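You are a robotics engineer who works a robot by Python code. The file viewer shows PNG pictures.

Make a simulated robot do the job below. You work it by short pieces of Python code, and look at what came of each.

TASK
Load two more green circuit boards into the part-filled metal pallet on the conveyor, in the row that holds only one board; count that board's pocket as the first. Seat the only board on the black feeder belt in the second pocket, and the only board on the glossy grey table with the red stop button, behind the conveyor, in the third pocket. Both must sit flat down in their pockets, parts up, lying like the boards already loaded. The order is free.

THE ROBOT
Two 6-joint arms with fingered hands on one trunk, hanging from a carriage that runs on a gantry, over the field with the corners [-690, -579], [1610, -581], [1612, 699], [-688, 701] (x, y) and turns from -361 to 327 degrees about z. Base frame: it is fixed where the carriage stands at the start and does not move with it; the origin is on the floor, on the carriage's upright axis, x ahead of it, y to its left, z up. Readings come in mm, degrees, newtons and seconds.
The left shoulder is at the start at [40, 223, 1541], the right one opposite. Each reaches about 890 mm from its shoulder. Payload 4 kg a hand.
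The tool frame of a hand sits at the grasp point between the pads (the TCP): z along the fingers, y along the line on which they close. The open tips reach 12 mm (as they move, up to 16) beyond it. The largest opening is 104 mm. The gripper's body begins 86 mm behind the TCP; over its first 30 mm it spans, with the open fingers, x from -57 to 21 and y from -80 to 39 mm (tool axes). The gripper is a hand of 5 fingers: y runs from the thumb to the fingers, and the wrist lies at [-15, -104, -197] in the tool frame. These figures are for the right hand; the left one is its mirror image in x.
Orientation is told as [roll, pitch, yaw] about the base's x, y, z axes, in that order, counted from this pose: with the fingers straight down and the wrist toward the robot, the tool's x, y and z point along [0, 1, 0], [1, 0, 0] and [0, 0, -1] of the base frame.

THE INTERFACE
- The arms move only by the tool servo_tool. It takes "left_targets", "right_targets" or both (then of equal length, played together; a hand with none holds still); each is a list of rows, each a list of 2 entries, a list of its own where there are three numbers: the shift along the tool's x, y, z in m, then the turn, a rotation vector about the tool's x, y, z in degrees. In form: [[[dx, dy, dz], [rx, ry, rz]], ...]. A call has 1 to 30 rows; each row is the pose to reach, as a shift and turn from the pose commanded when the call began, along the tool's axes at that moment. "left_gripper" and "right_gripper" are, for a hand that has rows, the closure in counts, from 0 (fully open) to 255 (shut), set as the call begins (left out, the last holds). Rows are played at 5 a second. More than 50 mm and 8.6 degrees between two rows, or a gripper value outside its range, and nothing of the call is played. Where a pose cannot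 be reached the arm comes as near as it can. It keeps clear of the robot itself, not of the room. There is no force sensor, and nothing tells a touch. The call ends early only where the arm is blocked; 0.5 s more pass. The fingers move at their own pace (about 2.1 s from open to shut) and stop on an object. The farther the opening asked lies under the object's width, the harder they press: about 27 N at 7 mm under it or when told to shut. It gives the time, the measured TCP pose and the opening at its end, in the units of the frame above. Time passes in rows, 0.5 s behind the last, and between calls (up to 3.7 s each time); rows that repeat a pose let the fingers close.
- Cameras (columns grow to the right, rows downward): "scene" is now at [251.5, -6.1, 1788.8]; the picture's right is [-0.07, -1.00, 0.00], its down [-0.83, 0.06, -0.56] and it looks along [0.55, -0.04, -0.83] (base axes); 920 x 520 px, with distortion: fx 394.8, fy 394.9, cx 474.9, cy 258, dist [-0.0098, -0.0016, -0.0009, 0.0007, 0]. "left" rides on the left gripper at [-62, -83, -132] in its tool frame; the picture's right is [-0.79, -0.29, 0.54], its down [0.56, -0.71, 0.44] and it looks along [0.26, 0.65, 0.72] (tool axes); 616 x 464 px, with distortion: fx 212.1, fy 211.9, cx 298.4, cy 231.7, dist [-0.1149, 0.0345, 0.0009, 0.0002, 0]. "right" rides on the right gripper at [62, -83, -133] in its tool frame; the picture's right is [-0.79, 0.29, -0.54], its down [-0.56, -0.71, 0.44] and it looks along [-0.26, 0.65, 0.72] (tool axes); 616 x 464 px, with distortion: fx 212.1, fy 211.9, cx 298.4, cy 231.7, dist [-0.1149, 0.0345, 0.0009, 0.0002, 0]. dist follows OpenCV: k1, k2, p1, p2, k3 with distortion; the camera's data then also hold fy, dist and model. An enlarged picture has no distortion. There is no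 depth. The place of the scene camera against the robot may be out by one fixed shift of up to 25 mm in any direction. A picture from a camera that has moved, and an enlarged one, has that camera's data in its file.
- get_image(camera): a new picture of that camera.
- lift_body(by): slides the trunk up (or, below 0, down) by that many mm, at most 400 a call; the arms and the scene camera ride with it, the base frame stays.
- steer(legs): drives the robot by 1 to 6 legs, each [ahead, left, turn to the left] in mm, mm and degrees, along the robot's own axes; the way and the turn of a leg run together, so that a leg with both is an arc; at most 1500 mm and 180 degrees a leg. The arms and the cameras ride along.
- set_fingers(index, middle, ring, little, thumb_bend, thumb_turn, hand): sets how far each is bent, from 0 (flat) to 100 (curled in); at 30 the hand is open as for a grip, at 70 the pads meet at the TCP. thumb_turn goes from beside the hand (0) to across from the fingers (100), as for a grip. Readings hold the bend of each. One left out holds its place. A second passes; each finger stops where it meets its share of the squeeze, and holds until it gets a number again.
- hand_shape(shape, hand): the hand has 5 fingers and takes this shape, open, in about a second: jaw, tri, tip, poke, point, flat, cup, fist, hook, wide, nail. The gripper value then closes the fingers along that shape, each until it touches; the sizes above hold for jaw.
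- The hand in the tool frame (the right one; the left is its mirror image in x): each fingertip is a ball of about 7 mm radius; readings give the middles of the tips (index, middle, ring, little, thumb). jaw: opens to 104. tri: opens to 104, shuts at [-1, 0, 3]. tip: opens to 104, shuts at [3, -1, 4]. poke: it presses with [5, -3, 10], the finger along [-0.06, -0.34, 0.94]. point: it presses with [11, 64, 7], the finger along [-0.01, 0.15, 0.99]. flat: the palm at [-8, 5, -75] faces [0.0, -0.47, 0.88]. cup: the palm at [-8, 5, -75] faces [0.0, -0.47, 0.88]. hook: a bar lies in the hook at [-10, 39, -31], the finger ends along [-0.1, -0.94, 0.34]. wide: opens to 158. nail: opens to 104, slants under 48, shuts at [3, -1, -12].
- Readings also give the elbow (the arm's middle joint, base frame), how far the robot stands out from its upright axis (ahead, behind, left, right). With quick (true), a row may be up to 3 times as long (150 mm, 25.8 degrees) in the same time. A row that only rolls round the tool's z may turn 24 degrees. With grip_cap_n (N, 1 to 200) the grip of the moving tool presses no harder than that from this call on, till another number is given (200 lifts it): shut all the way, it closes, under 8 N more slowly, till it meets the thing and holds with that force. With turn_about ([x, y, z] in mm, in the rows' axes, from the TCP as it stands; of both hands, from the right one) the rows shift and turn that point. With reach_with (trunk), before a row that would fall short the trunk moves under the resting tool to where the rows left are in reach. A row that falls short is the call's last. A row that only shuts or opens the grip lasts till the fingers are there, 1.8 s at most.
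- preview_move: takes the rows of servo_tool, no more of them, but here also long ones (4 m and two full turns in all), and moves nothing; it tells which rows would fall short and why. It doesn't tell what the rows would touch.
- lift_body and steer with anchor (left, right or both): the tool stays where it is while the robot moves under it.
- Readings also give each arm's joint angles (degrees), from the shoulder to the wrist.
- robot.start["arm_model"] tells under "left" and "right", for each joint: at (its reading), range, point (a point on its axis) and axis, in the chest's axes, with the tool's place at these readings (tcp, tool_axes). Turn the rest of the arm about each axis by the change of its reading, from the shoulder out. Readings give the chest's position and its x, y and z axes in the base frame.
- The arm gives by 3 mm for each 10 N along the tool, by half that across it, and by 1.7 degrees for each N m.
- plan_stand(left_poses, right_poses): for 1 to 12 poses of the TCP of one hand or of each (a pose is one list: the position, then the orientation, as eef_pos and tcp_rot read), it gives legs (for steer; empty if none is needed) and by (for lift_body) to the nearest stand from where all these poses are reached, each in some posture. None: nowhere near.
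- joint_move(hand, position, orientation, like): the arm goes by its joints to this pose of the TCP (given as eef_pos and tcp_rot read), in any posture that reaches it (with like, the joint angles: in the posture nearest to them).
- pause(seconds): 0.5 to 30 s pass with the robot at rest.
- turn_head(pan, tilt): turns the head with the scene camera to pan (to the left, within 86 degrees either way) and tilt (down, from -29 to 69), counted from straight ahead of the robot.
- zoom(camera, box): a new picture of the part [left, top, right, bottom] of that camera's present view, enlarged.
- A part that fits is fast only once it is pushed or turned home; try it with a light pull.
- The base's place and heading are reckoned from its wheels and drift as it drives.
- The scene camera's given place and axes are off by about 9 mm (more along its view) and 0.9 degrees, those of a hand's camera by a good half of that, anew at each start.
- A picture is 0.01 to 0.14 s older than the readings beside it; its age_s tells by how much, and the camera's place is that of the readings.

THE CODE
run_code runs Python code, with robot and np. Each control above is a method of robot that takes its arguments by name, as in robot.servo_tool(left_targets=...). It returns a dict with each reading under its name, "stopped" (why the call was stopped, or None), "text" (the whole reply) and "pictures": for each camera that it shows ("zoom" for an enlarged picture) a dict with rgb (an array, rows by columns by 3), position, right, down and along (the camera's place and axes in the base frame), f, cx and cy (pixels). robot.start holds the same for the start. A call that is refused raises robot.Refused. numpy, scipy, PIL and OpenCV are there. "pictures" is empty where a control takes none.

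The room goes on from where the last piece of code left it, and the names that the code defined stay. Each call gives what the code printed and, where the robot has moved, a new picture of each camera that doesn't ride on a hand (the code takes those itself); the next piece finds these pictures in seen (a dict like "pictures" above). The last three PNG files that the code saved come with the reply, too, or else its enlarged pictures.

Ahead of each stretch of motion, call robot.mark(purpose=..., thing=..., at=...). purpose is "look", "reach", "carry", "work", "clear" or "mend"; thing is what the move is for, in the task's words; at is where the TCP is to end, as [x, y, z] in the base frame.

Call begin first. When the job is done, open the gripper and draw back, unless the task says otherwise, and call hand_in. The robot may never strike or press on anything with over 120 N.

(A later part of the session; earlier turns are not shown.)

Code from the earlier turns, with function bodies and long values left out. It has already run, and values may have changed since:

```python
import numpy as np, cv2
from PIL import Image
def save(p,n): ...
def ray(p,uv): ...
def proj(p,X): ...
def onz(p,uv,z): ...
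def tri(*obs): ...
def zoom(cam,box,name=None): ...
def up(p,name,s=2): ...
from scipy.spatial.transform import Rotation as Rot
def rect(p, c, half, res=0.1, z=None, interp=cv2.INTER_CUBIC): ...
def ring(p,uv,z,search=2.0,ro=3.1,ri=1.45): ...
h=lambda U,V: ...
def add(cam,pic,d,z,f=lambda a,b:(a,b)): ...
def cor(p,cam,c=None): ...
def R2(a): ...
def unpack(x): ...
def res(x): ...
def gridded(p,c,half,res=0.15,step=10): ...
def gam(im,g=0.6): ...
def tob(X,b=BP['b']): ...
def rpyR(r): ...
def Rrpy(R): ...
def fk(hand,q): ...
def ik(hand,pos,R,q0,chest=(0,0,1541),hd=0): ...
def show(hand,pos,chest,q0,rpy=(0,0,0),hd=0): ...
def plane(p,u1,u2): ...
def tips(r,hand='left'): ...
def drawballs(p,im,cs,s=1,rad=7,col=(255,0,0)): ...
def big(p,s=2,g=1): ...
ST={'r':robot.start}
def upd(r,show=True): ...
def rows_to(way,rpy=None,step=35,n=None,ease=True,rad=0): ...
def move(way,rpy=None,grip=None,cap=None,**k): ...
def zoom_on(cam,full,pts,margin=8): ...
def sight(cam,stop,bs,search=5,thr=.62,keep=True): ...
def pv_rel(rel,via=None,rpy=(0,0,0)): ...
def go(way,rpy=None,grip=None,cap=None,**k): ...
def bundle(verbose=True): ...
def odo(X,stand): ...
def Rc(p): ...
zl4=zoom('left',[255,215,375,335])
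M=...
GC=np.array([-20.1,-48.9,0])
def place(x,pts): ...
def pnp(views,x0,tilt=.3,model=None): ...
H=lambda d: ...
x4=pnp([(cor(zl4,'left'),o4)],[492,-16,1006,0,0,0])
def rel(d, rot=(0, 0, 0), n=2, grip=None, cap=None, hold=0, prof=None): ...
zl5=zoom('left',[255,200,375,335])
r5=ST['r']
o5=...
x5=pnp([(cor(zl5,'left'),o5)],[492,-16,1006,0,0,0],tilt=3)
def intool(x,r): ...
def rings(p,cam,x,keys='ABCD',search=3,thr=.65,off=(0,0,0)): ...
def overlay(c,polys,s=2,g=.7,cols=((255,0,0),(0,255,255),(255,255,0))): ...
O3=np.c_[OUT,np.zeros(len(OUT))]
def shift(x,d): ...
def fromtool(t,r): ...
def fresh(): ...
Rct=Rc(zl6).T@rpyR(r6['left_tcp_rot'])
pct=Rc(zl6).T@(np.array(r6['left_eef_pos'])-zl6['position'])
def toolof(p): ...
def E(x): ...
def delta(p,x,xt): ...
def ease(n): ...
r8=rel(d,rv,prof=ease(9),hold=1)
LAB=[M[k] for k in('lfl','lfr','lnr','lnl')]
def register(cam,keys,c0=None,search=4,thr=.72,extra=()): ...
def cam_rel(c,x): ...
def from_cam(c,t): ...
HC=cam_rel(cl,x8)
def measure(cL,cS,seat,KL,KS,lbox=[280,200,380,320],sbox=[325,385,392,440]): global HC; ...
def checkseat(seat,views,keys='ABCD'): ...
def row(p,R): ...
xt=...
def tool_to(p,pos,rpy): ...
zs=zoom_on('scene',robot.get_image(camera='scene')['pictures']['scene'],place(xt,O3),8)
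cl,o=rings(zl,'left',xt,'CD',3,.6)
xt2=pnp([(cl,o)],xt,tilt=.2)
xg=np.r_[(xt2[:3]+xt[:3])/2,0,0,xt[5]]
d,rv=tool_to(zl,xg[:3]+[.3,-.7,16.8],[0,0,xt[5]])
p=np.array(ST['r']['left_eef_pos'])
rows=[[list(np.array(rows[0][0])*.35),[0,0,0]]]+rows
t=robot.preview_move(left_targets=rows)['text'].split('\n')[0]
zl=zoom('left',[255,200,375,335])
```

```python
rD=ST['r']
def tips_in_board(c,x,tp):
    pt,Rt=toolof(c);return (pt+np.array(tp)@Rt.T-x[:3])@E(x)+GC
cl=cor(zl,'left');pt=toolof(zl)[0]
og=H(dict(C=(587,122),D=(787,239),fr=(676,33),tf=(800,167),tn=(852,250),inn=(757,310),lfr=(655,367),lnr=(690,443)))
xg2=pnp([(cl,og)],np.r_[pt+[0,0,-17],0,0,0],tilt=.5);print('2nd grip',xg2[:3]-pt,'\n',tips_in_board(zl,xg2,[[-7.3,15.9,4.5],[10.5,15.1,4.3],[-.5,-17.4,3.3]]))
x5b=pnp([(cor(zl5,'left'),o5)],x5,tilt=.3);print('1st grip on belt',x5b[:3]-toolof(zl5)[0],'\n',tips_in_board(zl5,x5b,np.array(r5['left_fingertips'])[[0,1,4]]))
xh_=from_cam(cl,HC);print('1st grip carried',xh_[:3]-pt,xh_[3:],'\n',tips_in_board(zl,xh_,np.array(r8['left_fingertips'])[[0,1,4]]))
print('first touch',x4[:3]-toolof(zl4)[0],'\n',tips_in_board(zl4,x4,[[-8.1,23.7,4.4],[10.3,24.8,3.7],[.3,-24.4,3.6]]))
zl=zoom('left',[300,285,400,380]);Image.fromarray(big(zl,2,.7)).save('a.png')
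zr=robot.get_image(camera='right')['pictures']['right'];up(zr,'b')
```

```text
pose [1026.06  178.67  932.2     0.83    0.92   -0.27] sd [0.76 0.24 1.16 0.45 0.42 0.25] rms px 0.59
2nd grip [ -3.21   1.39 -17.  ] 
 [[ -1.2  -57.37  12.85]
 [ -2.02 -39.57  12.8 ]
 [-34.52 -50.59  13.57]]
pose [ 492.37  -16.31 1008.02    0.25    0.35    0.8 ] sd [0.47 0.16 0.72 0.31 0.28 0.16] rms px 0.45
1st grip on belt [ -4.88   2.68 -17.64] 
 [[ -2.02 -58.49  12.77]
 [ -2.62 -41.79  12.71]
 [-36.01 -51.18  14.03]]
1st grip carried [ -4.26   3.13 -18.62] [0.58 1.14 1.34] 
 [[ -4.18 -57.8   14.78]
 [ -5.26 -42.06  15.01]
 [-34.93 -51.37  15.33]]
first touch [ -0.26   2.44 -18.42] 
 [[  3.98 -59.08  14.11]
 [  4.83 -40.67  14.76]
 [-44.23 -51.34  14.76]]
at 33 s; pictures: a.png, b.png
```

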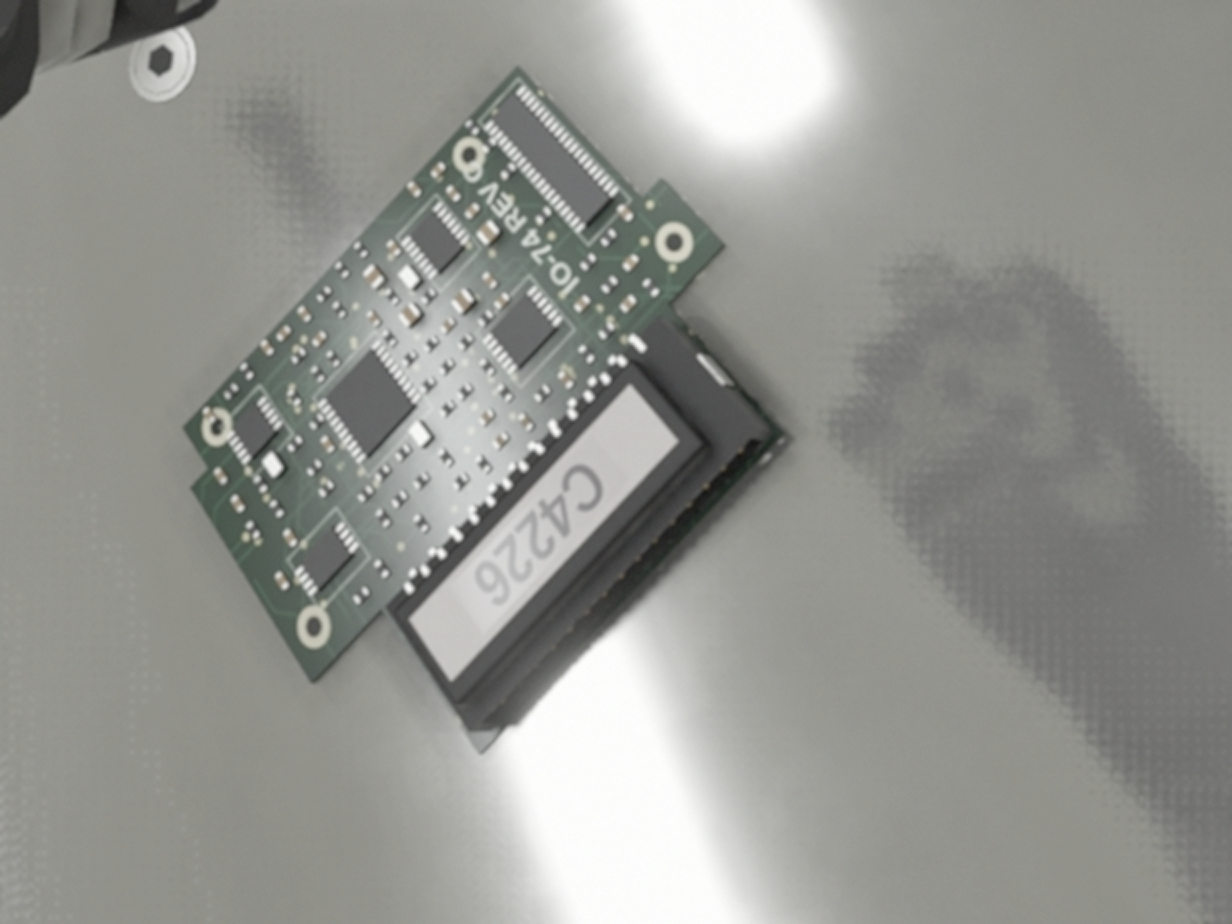

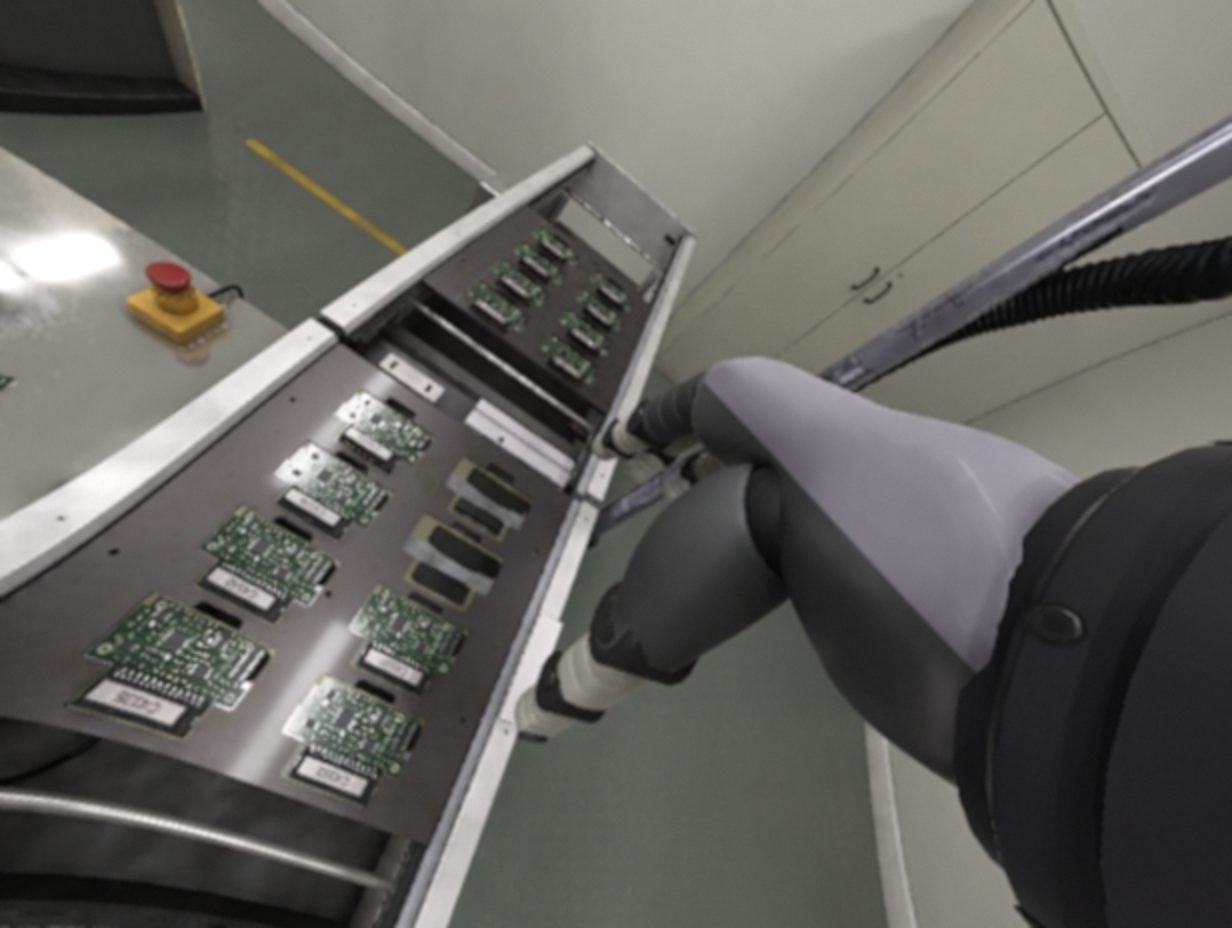

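```python
cl=cor(zl,'left')
o=H(dict(A=(217,426),B=(313,626),C=(469,155),D=(674,242),fr=(518,66),tf=(663,178),tn=(724,245),lfr=(626,384),lnr=(679,440),lfl=(409,619),lnl=(451,681)))
xd=pnp([(cl,o)],[1000,230,749,0,0,18],tilt=.3)
zs=zoom('scene',[325,375,385,425])
overlay(cor(zs,'scene'),[place(xd,O3)],1).save('a.png')
z1=zoom('left',[250,215,330,315]);Image.fromarray(big(z1,2,.6)).save('b.png')
# side view of a loaded board from the right hand camera
z2=zoom('right',[20,290,150,385]);Image.fromarray(big(z2,2,.6)).save('c.png')
```

```text
pose [1004.98  227.77  749.43    0.01    0.13   17.58] sd [0.13 0.18 0.51 0.19 0.2  0.08] rms px 0.57
at 33 s; pictures: a.png, b.png, c.png
```

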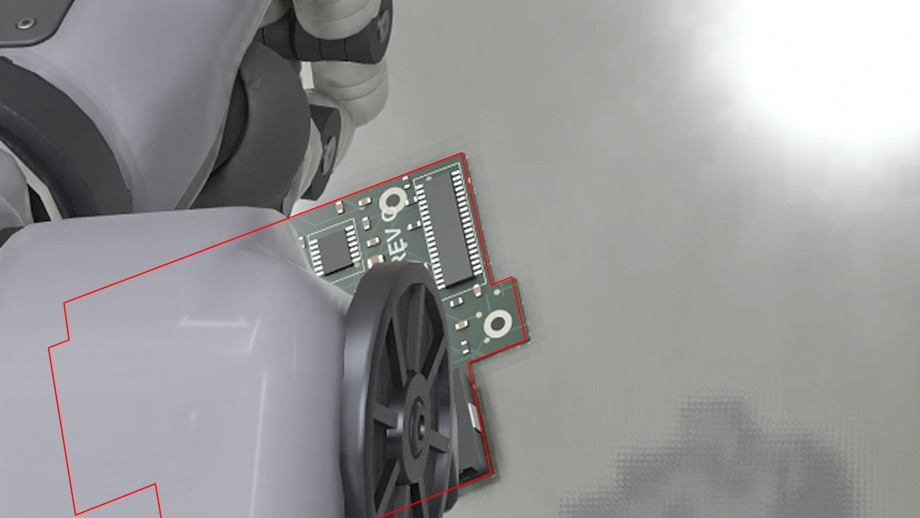

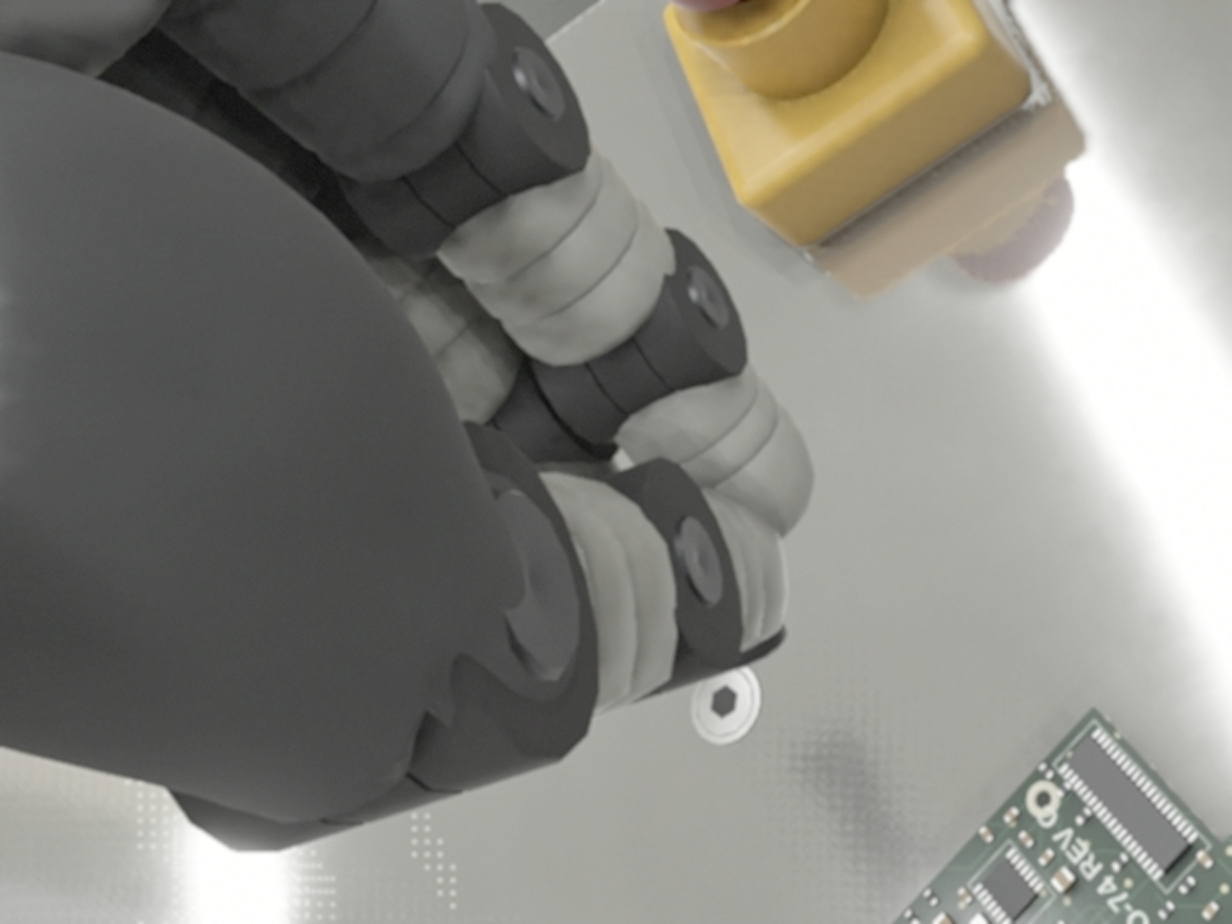

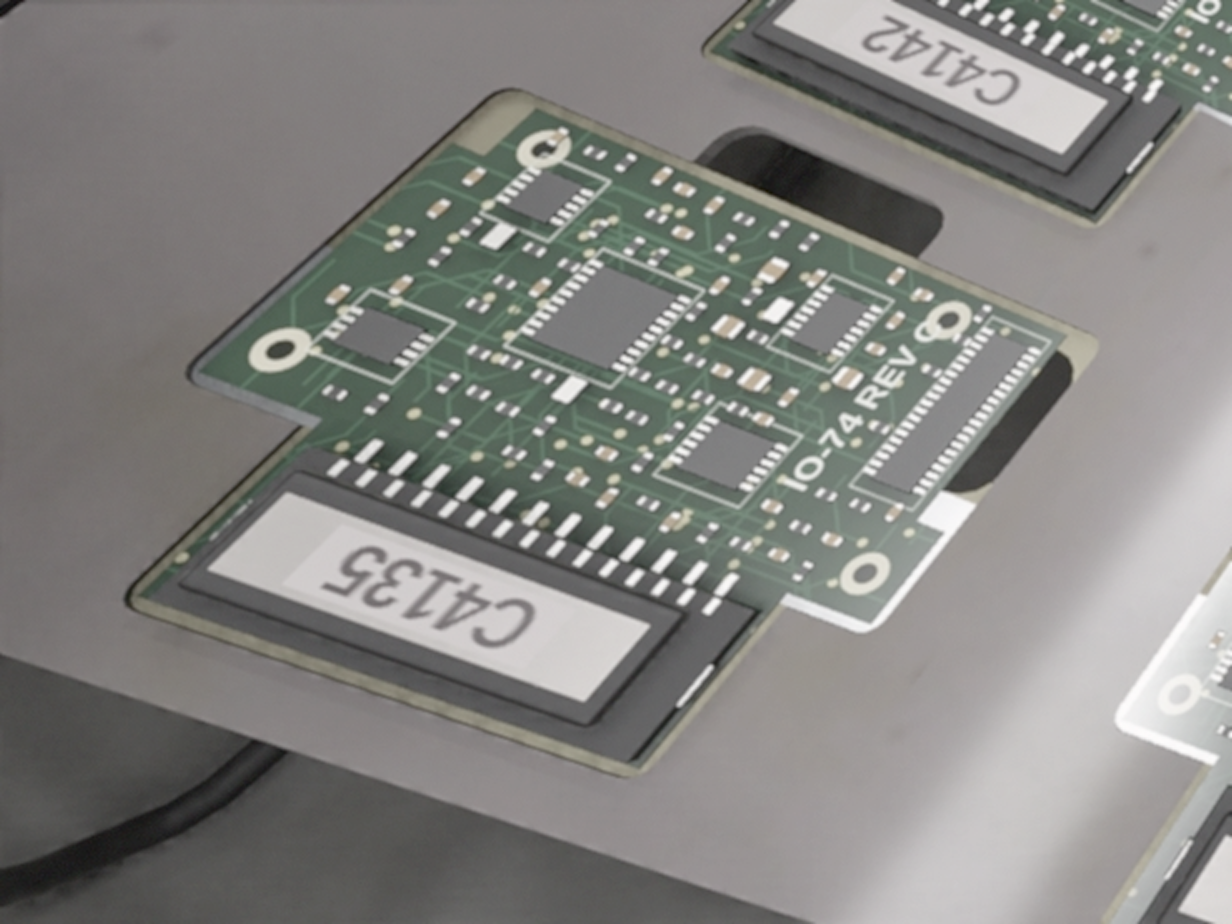

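```python
pct0=pct.copy()
pct=Rct@np.array([62.,83.,132.]);print(pct0,pct)   # nominal camera-to-TCP offset
robot.mark(purpose='mend',thing='green circuit board that slipped back onto the grey table',at=[float(xd[0]),float(xd[1]),766.])
d,rv=tool_to(zl,xd[:3]+[0,0,33],[0,-2,xd[5]]);print(d,rv)
R0_=rpyR(ST['r']['left_tcp_rot'])
ks=ease(8);rows=[[list(R0_.T@(np.array([d[0]*min(1,k*1.25),d[1]*min(1,k*1.25),d[2]*k]))/1000),list(R0_.T@rv*min(1,k*1.25))] for k in ks]
t=robot.preview_move(left_targets=rows+[[list(R0_.T@(d+[0,0,-19])/1000),list(R0_.T@rv)]])['text'].split('\n')[0];print(t);assert t.startswith('every')
r=upd(robot.servo_tool(left_targets=rows+[rows[-1]],left_gripper=172))
zl=zoom('left',[270,200,380,325]);zs=zoom_on('scene',robot.get_image(camera='scene')['pictures']['scene'],place(xd,O3),8)
overlay(cor(zl,'left'),[place(xd,O3),place(xd,LAB)]).save('a.png');overlay(cor(zs,'scene'),[place(xd,O3),place(xd,LAB)]).save('b.png')
```

```text
[  0.31  32.58 163.54] [ -0.89  33.56 164.4 ]
[ -24.5    48.78 -166.37] [ 0.3  -2.23 17.79]
every row is in reach
stop None t 35.5 tcp [1002.6, 227.8, 780.8] [0.0, -2.1, 17.6] w 32.7 base [534.3, -73.1, 0.1] chest [530.9, -73.5, 1492.1] 
 q [6.6, 0.8, 0.0, 47.2, -33.1, -19.1, 45.9] elbow [643.9, 153.4, 1152.9] 
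 tips [[-8.3, 24.2, 4.2], [10.9, 24.7, 3.6], [26.2, -6.8, -55.2], [42.0, -9.7, -62.0], [0.1, -24.6, 3.6]]
at 36 s; pictures: scene, a.png, b.png
```

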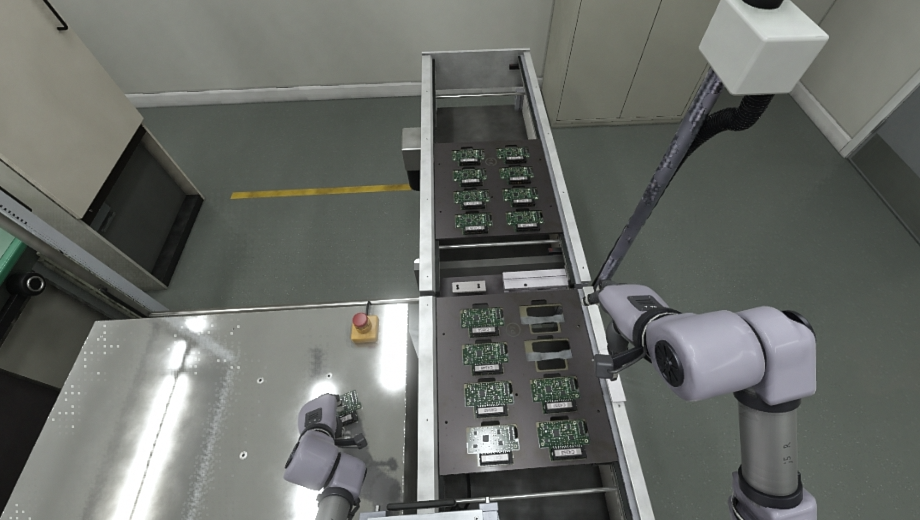

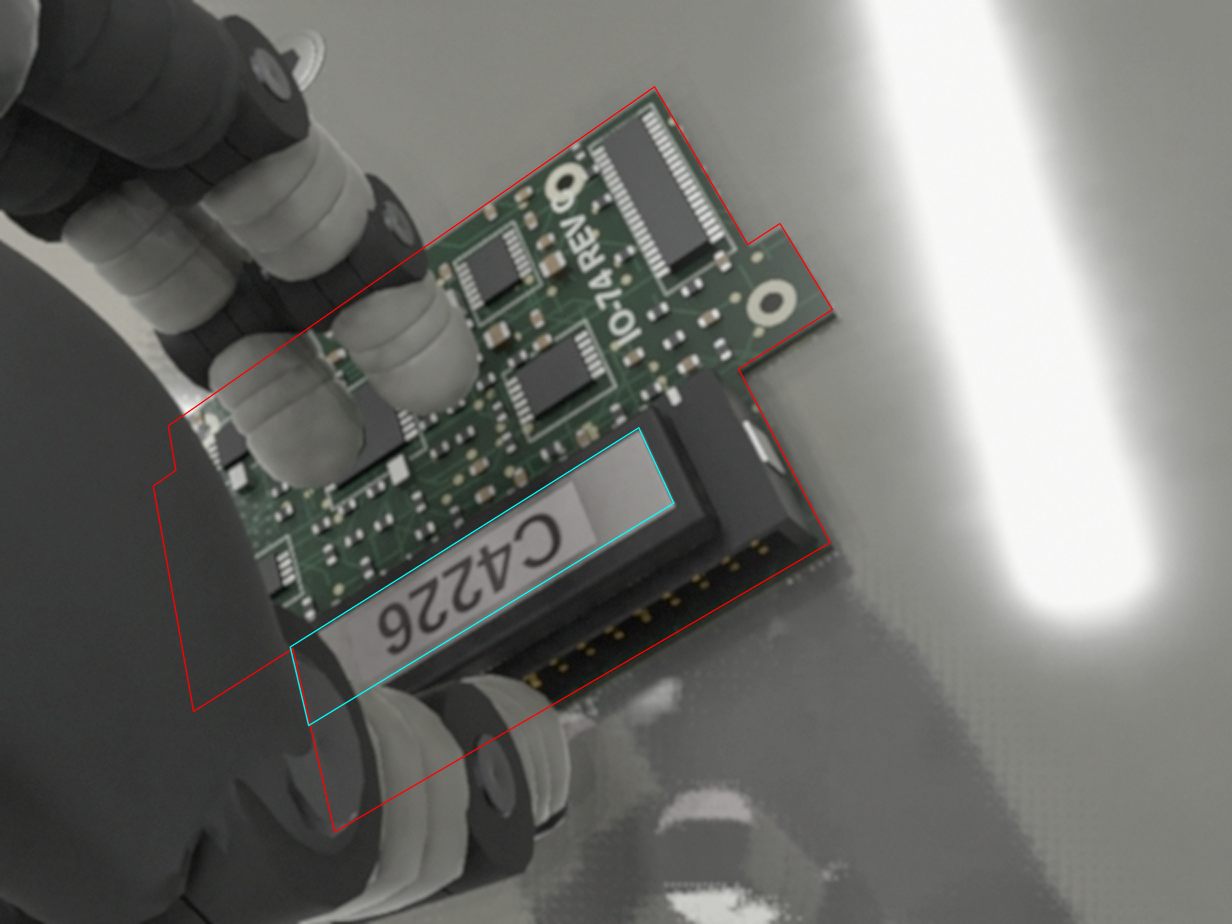

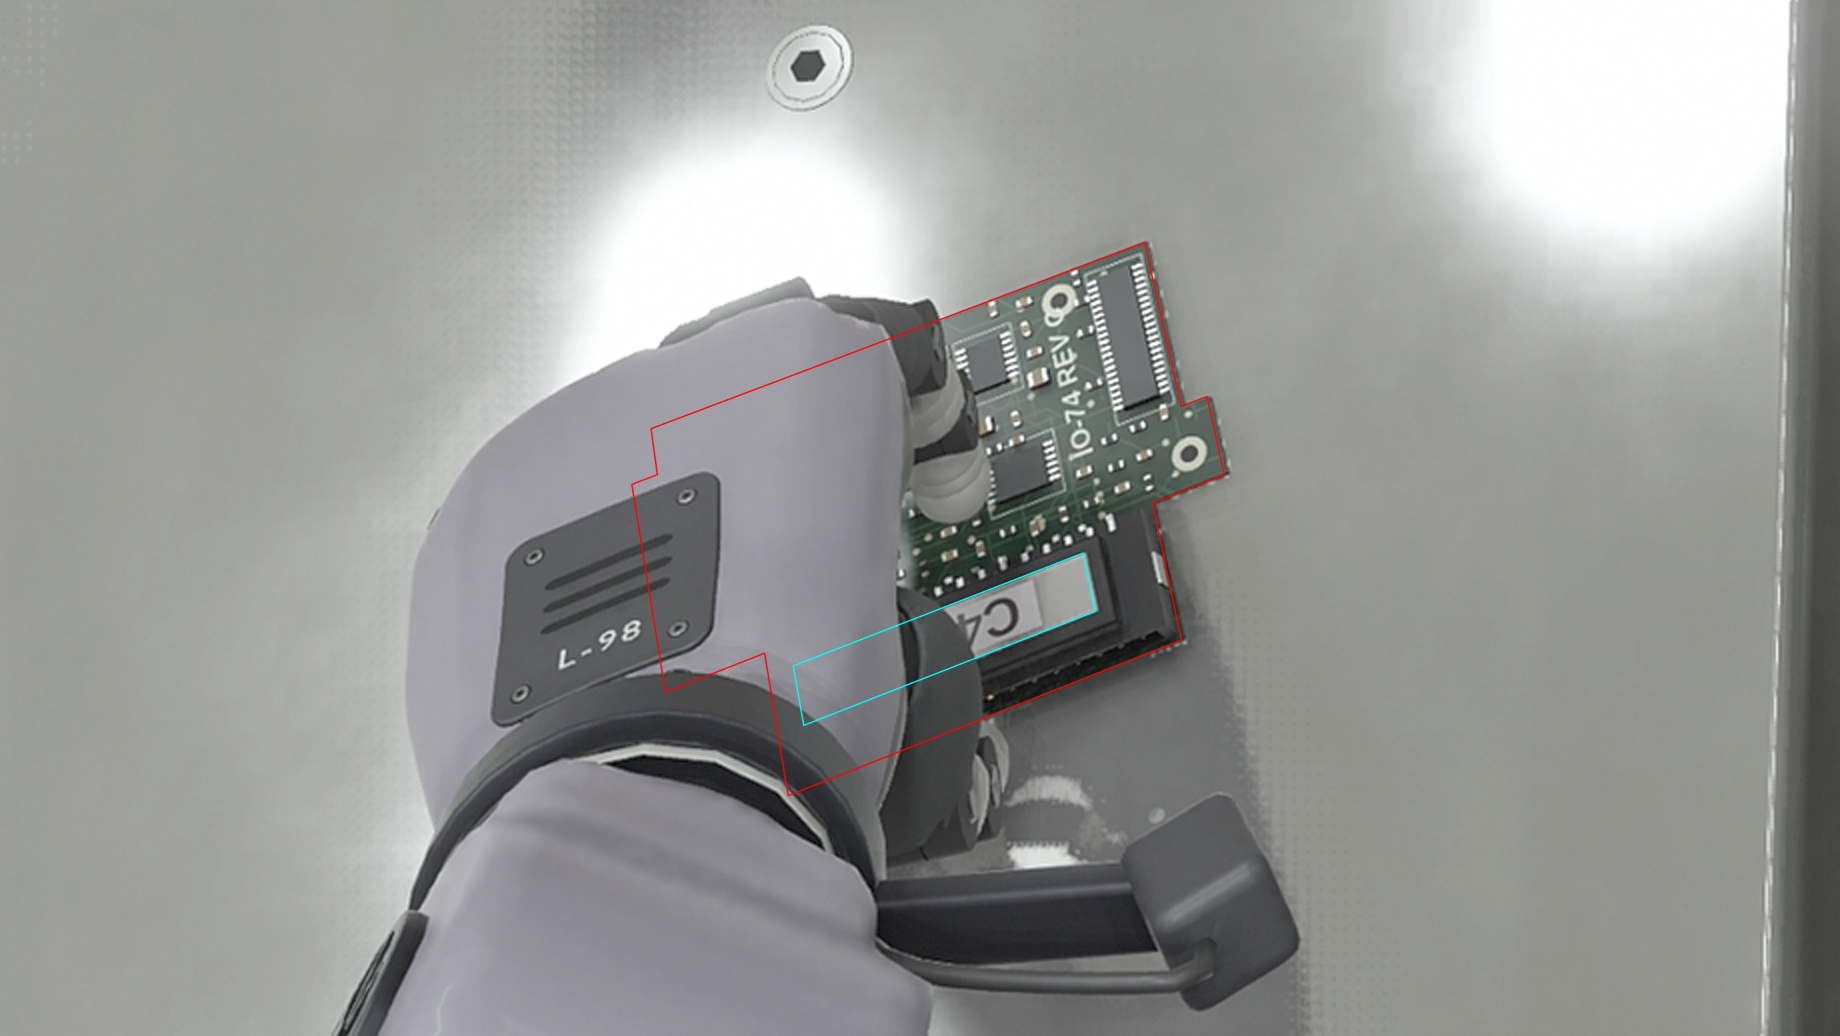

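```python
cl,o=rings(zl,'left',xd,'CD',3,.6)
o.update(H(dict(lfr=(638,429),lnr=(674,503),fr=(654,89),tf=(780,226),tn=(832,310),inn=(739,370))))
xd2=pnp([(cl,o)],xd,tilt=.2);print(toolof(zl)[0]-xd2[:3],toolof(zl)[0]-xd[:3])
xg=(xd+xd2)/2
d,rv=tool_to(zl,xg[:3]+[0,0,15.2],[0,-2,xd[5]]);print(d,rv)
assert -21<d[2]<-14
rel(d,rv,prof=[.45,.82,1])
za=zoom('left',[270,200,380,325])
r=rel([0,0,0],n=1,grip=255,cap=6)
zl=zoom('left',[270,200,380,325]);Image.fromarray(big(za,2,.7)).save('a.png');Image.fromarray(big(zl,2,.7)).save('b.png')
```

```text
pose [1005.26  228.06  748.51   -0.      0.14   17.57] sd [0.42 0.28 0.68 0.18 0.2  0.15] rms px 0.36
[-1.14 -0.35 33.98] [-0.86 -0.06 33.05]
[  1.     0.21 -18.31] [ 0.01 -0.08  0.1 ]
stop None t 36.6 tcp [1005.3, 228.1, 765.2] [0.2, -2.2, 17.6] w 33.4 base [534.3, -73.1, 0.1] chest [530.9, -73.4, 1492.2] 
 q [9.7, 1.8, 0.0, 36.5, -48.2, -12.7, 62.2] elbow [662.0, 159.5, 1158.3] 
 tips [[-7.5, 22.3, 4.4], [10.9, 24.7, 3.6], [26.2, -6.8, -55.2], [42.0, -9.7, -62.0], [0.1, -24.6, 3.6]]
stop None t 37.7 tcp [1006.1, 229.4, 766.3] [0.1, -2.3, 17.6] w 18.3 base [534.3, -73.1, 0.1] chest [531.2, -73.3, 1492.1] 
 q [9.7, 1.9, 0.0, 36.5, -48.2, -12.6, 62.2] elbow [662.0, 159.5, 1158.3] 
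 tips [[-6.6, 13.1, 3.7], [10.0, 12.7, 3.9], [26.2, -6.8, -55.2], [42.0, -9.7, -62.0], [-0.2, -20.9, 3.0]]
at 38 s; pictures: scene, a.png, b.png
```

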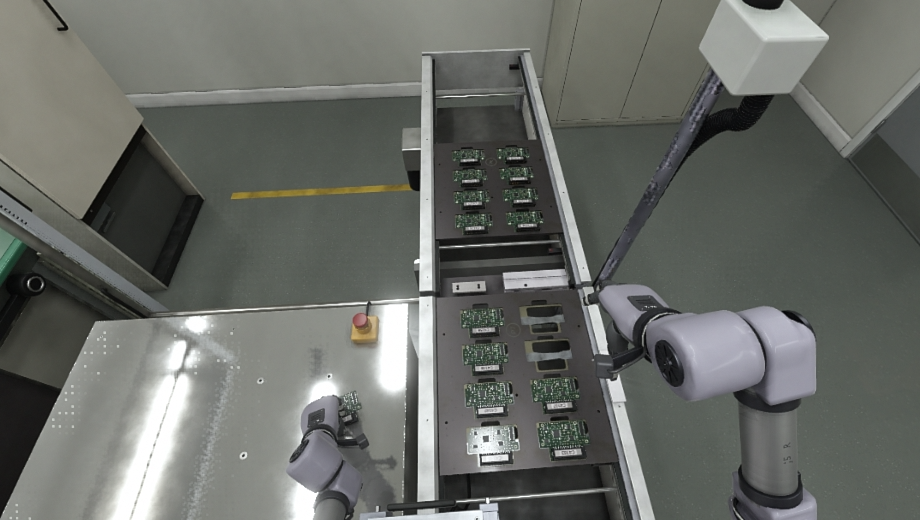

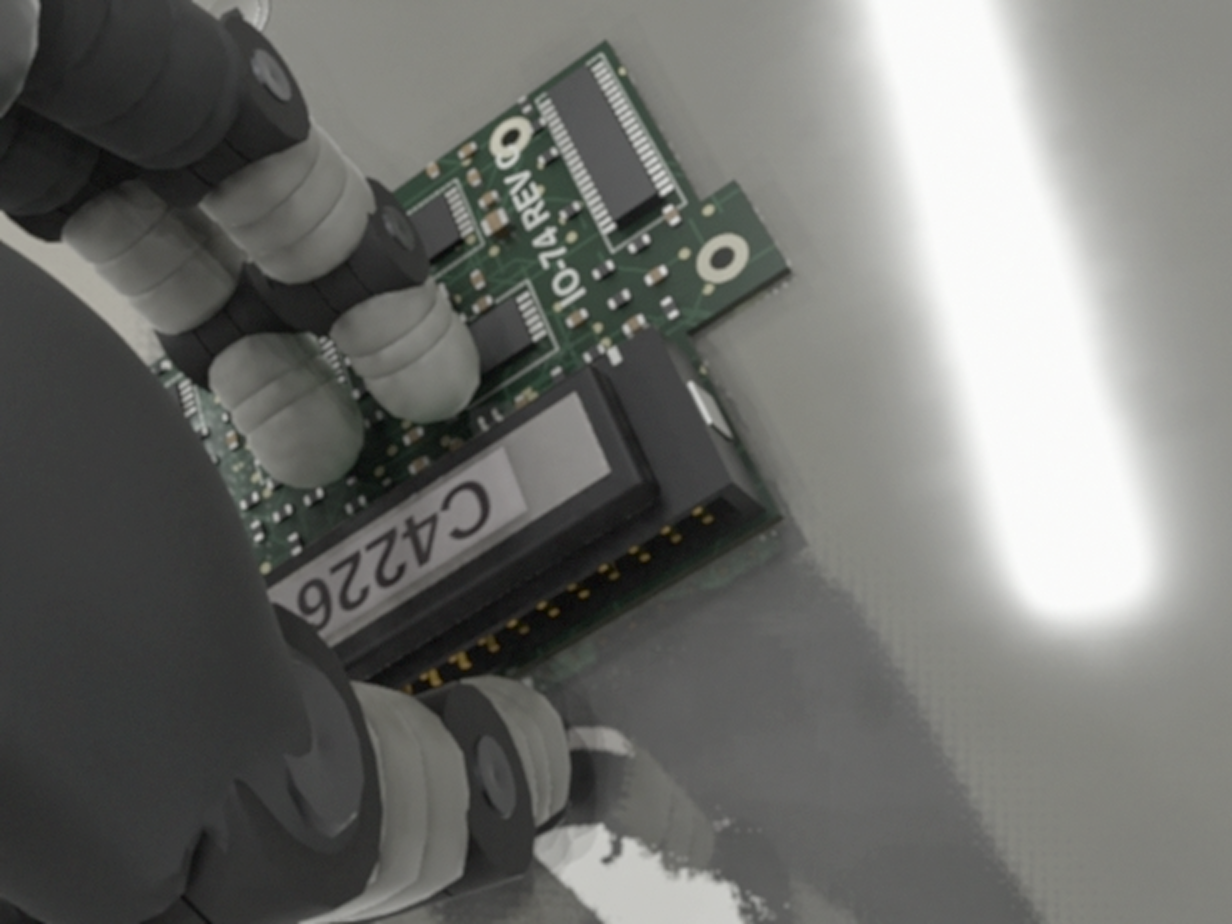

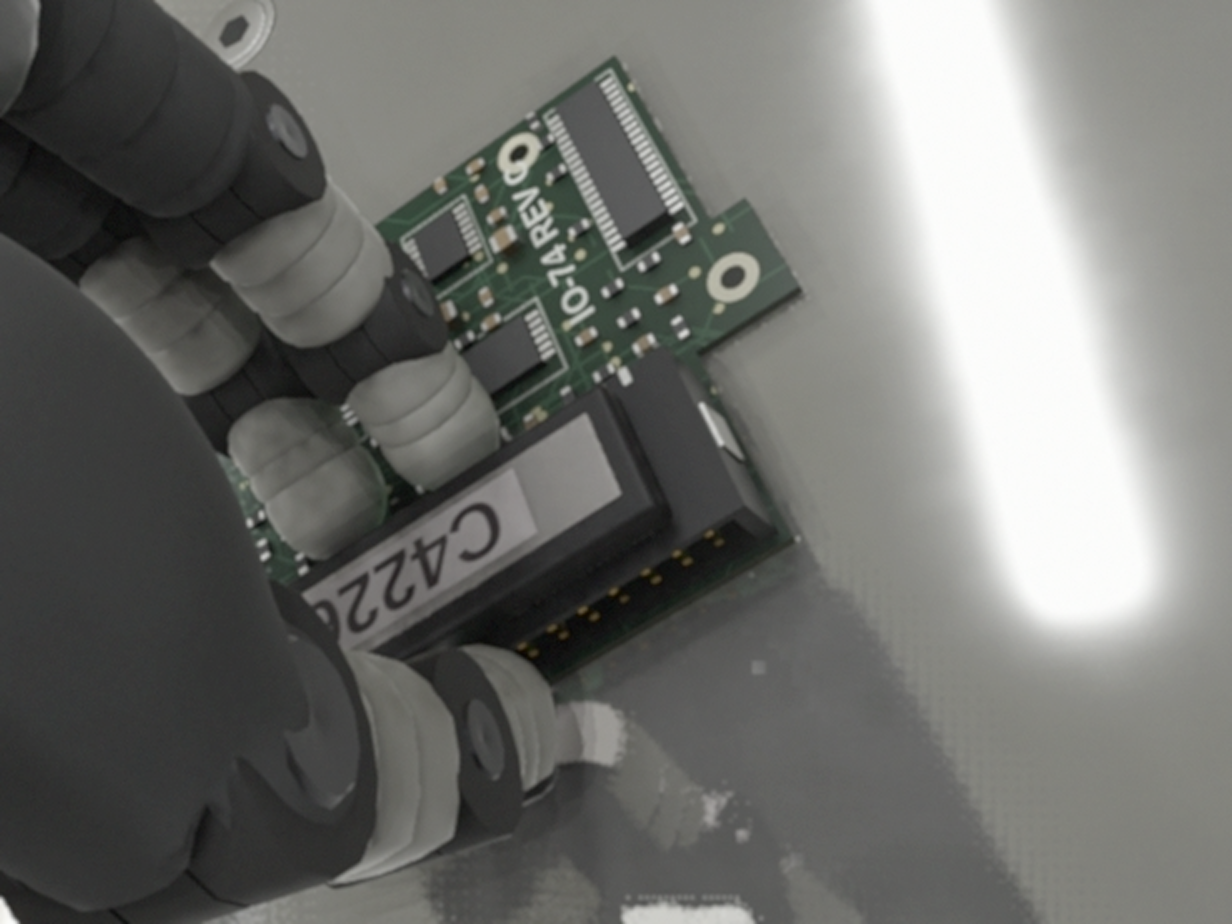

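```python
zg=zl
r=rel([0,0,14],prof=[.15,.35,.65,1])
zl=zoom('left',[270,200,380,325]);Image.fromarray(big(zl,2,.7)).save('b.png')
zs=zoom_on('scene',robot.get_image(camera='scene')['pictures']['scene'],place(xd,O3),8);Image.fromarray(big(zs,2,.7)).save('c.png')
```

```text
stop None t 39.0 tcp [1005.6, 228.4, 777.1] [0.2, -2.0, 17.6] w 12.3 base [534.3, -73.1, 0.1] chest [530.9, -73.5, 1492.1] 
 q [7.4, 1.0, 0.0, 44.7, -35.2, -17.7, 48.3] elbow [647.2, 152.2, 1154.0] 
 tips [[-6.0, 10.7, 5.5], [9.3, 10.7, 4.8], [27.0, -6.3, -63.9], [42.4, -8.8, -68.8], [-0.2, -20.9, 3.0]]
at 39 s; pictures: scene, b.png, c.png
```

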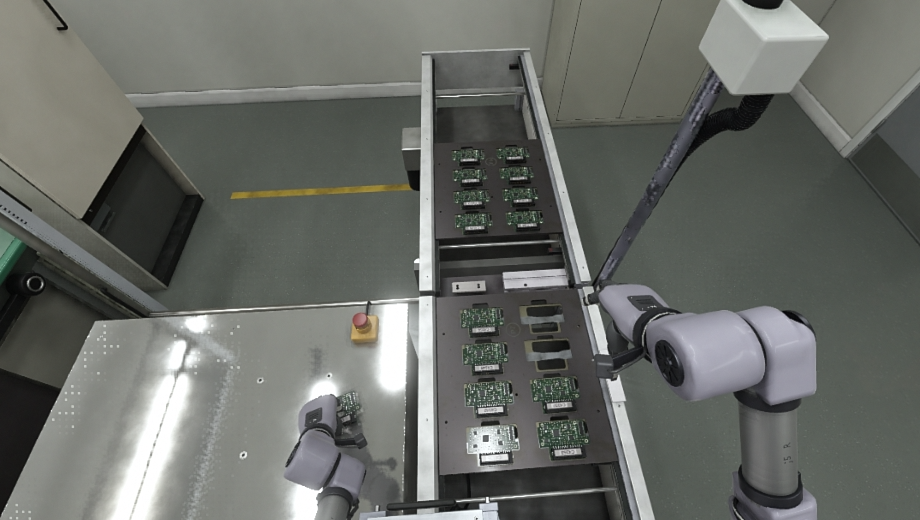

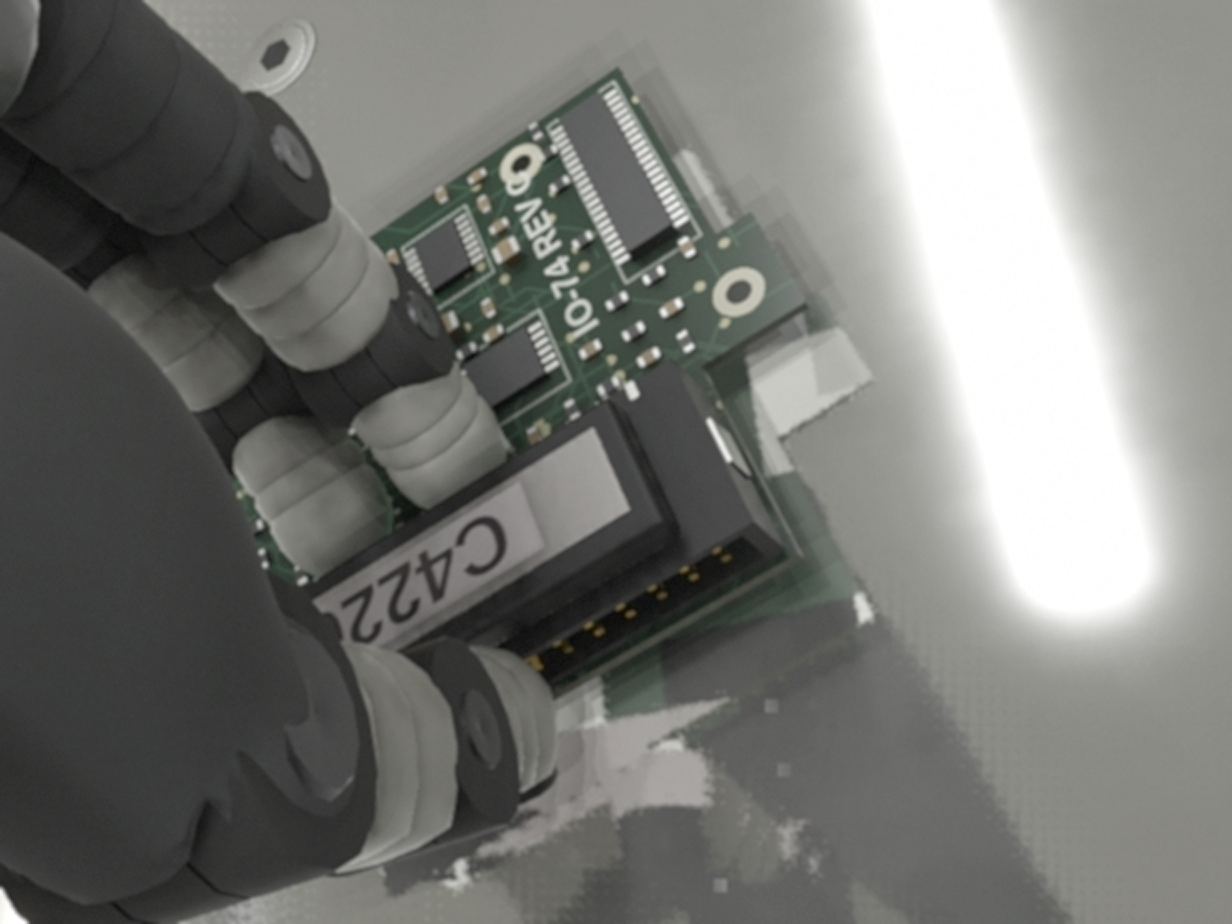

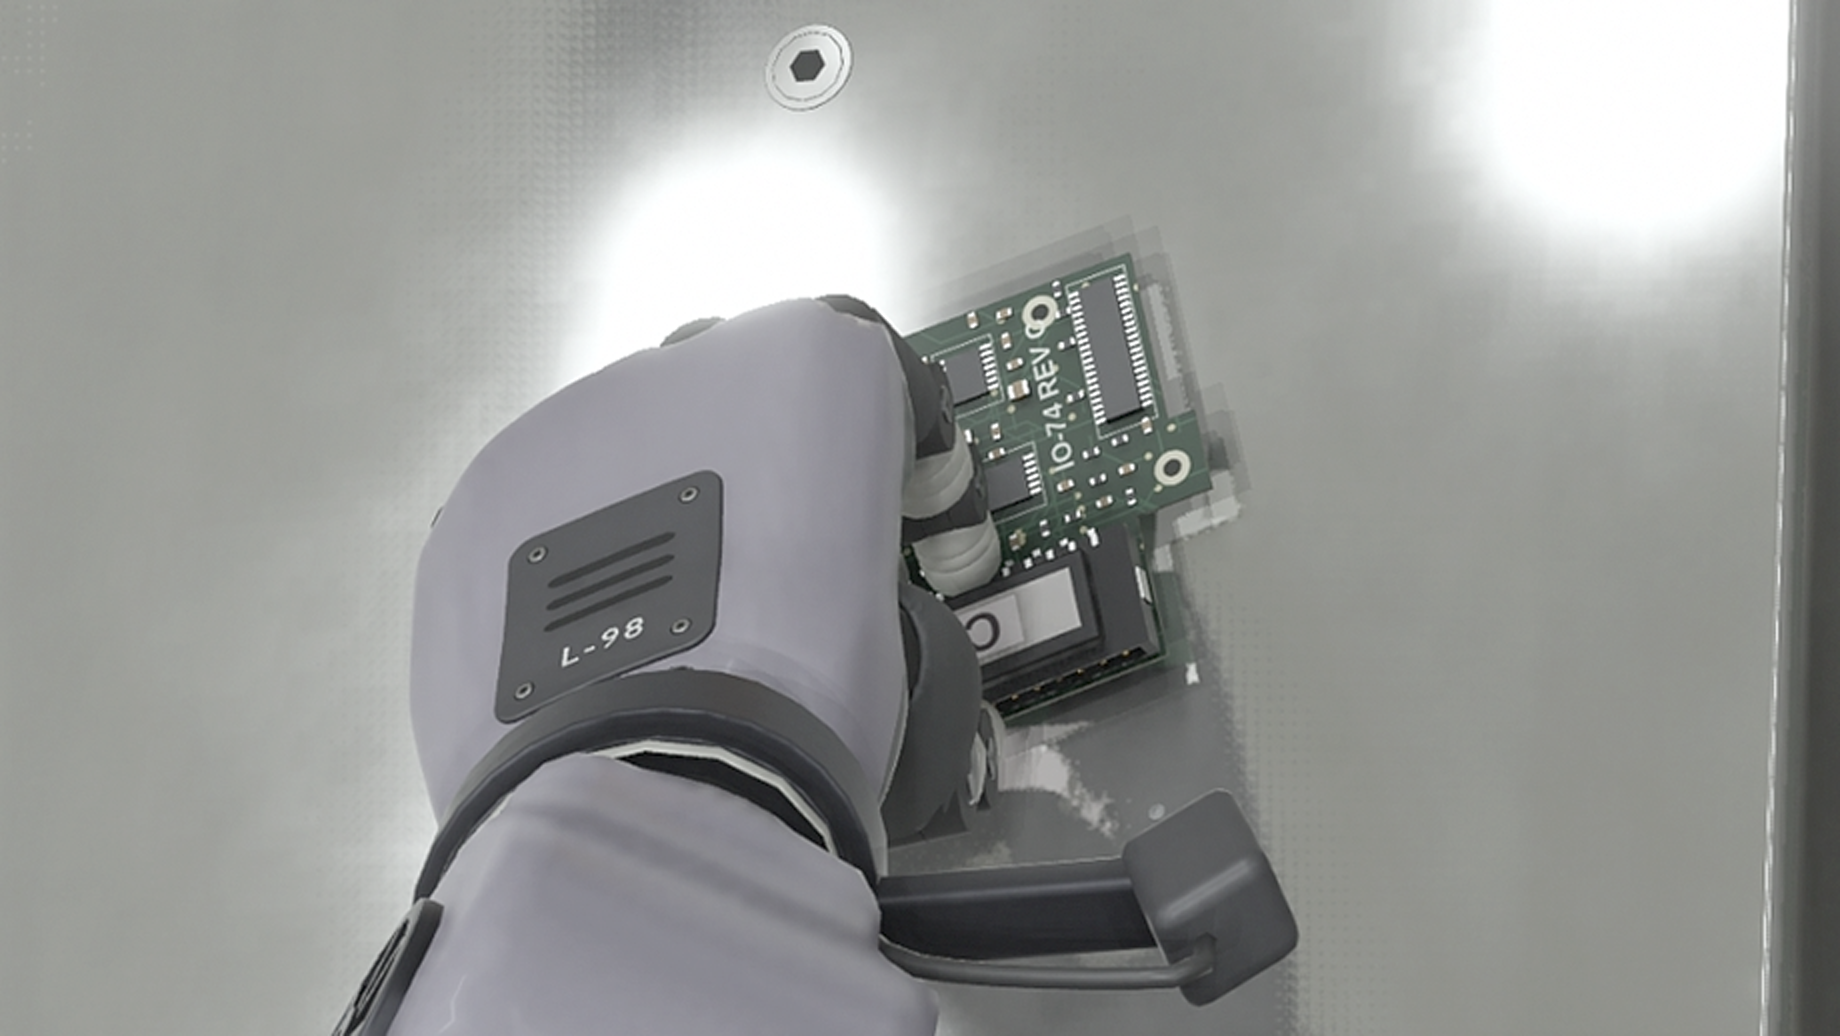

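```python
cl,cs=cor(zl,'left'),cor(zs,'scene')
ol=H(dict(C=(521,163),D=(738,292),fr=(618,67),tf=(751,213),tn=(806,304),inn=(706,364),lfr=(593,427),lnr=(630,511)))
x0_=np.r_[toolof(zl)[0]+[-4,-1,-18],0,0,18]
xk=pnp([(cl,ol)],x0_,tilt=1.5)
print(tips_in_board(zl,xk,np.array(ST['r']['left_fingertips'])[[0,1,4]]))
HC=cam_rel(cl,xk)
def slip(box=[270,200,380,325]):
    z=zoom('left',box);c=cor(z,'left');x=from_cam(c,HC)
    for k in 'CD':
        X=place(x,[M[k]])[0];uv,sc=ring(c,proj(c,X)[0],X[2],4);print(k,'%.2f'%sc,onz(c,uv,X[2])-X)
    overlay(c,[place(x,O3),place(x,LAB)]).save('a.png');return z,x
slip()
```

```text
pose [998.66 227.4  759.23   1.62   0.16  17.55] sd [0.48 0.33 0.82 0.44 0.29 0.2 ] rms px 0.59
[[ -3.4  -55.32  12.77]
 [ -3.42 -40.01  13.05]
 [-35.07 -49.45  13.99]]
C 0.86 [ 0.1 -0.   0. ]
D 0.94 [0.2 0.  0. ]
at 39 s; pictures: a.png
```

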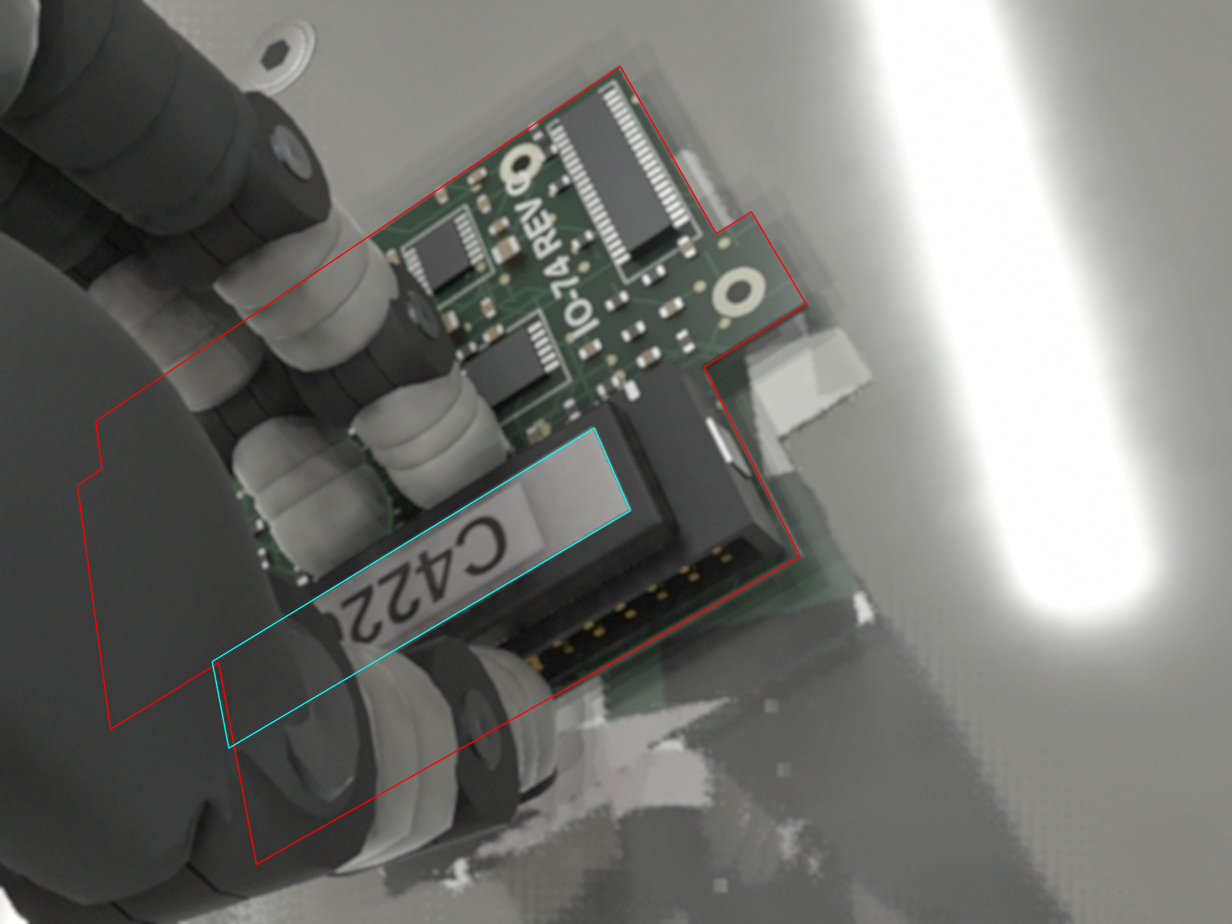

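```python
robot.mark(purpose='carry',thing='green circuit board from the grey table, to the third pocket',at=[1079.,-267.,864.])
r=rel([0,0,35],[0,0,-17.6],prof=ease(6))
z,x=slip()
```

```text
stop None t 40.7 tcp [1003.8, 228.2, 813.6] [0.2, -2.2, 0.2] w 12.3 base [534.3, -73.1, 0.1] chest [530.9, -73.5, 1492.1] 
 q [2.7, 3.6, 0.0, 65.4, 5.4, -29.1, -2.6] elbow [619.7, 168.5, 1151.6] 
 tips [[-6.0, 10.7, 5.5], [9.3, 10.7, 4.8], [27.3, -4.6, -65.0], [43.3, -7.1, -70.0], [-0.2, -20.9, 3.0]]
C 0.78 [ 0. -0.  0.]
D 0.52 [ 0.1 -0.   0. ]
at 41 s; pictures: scene, a.png
```

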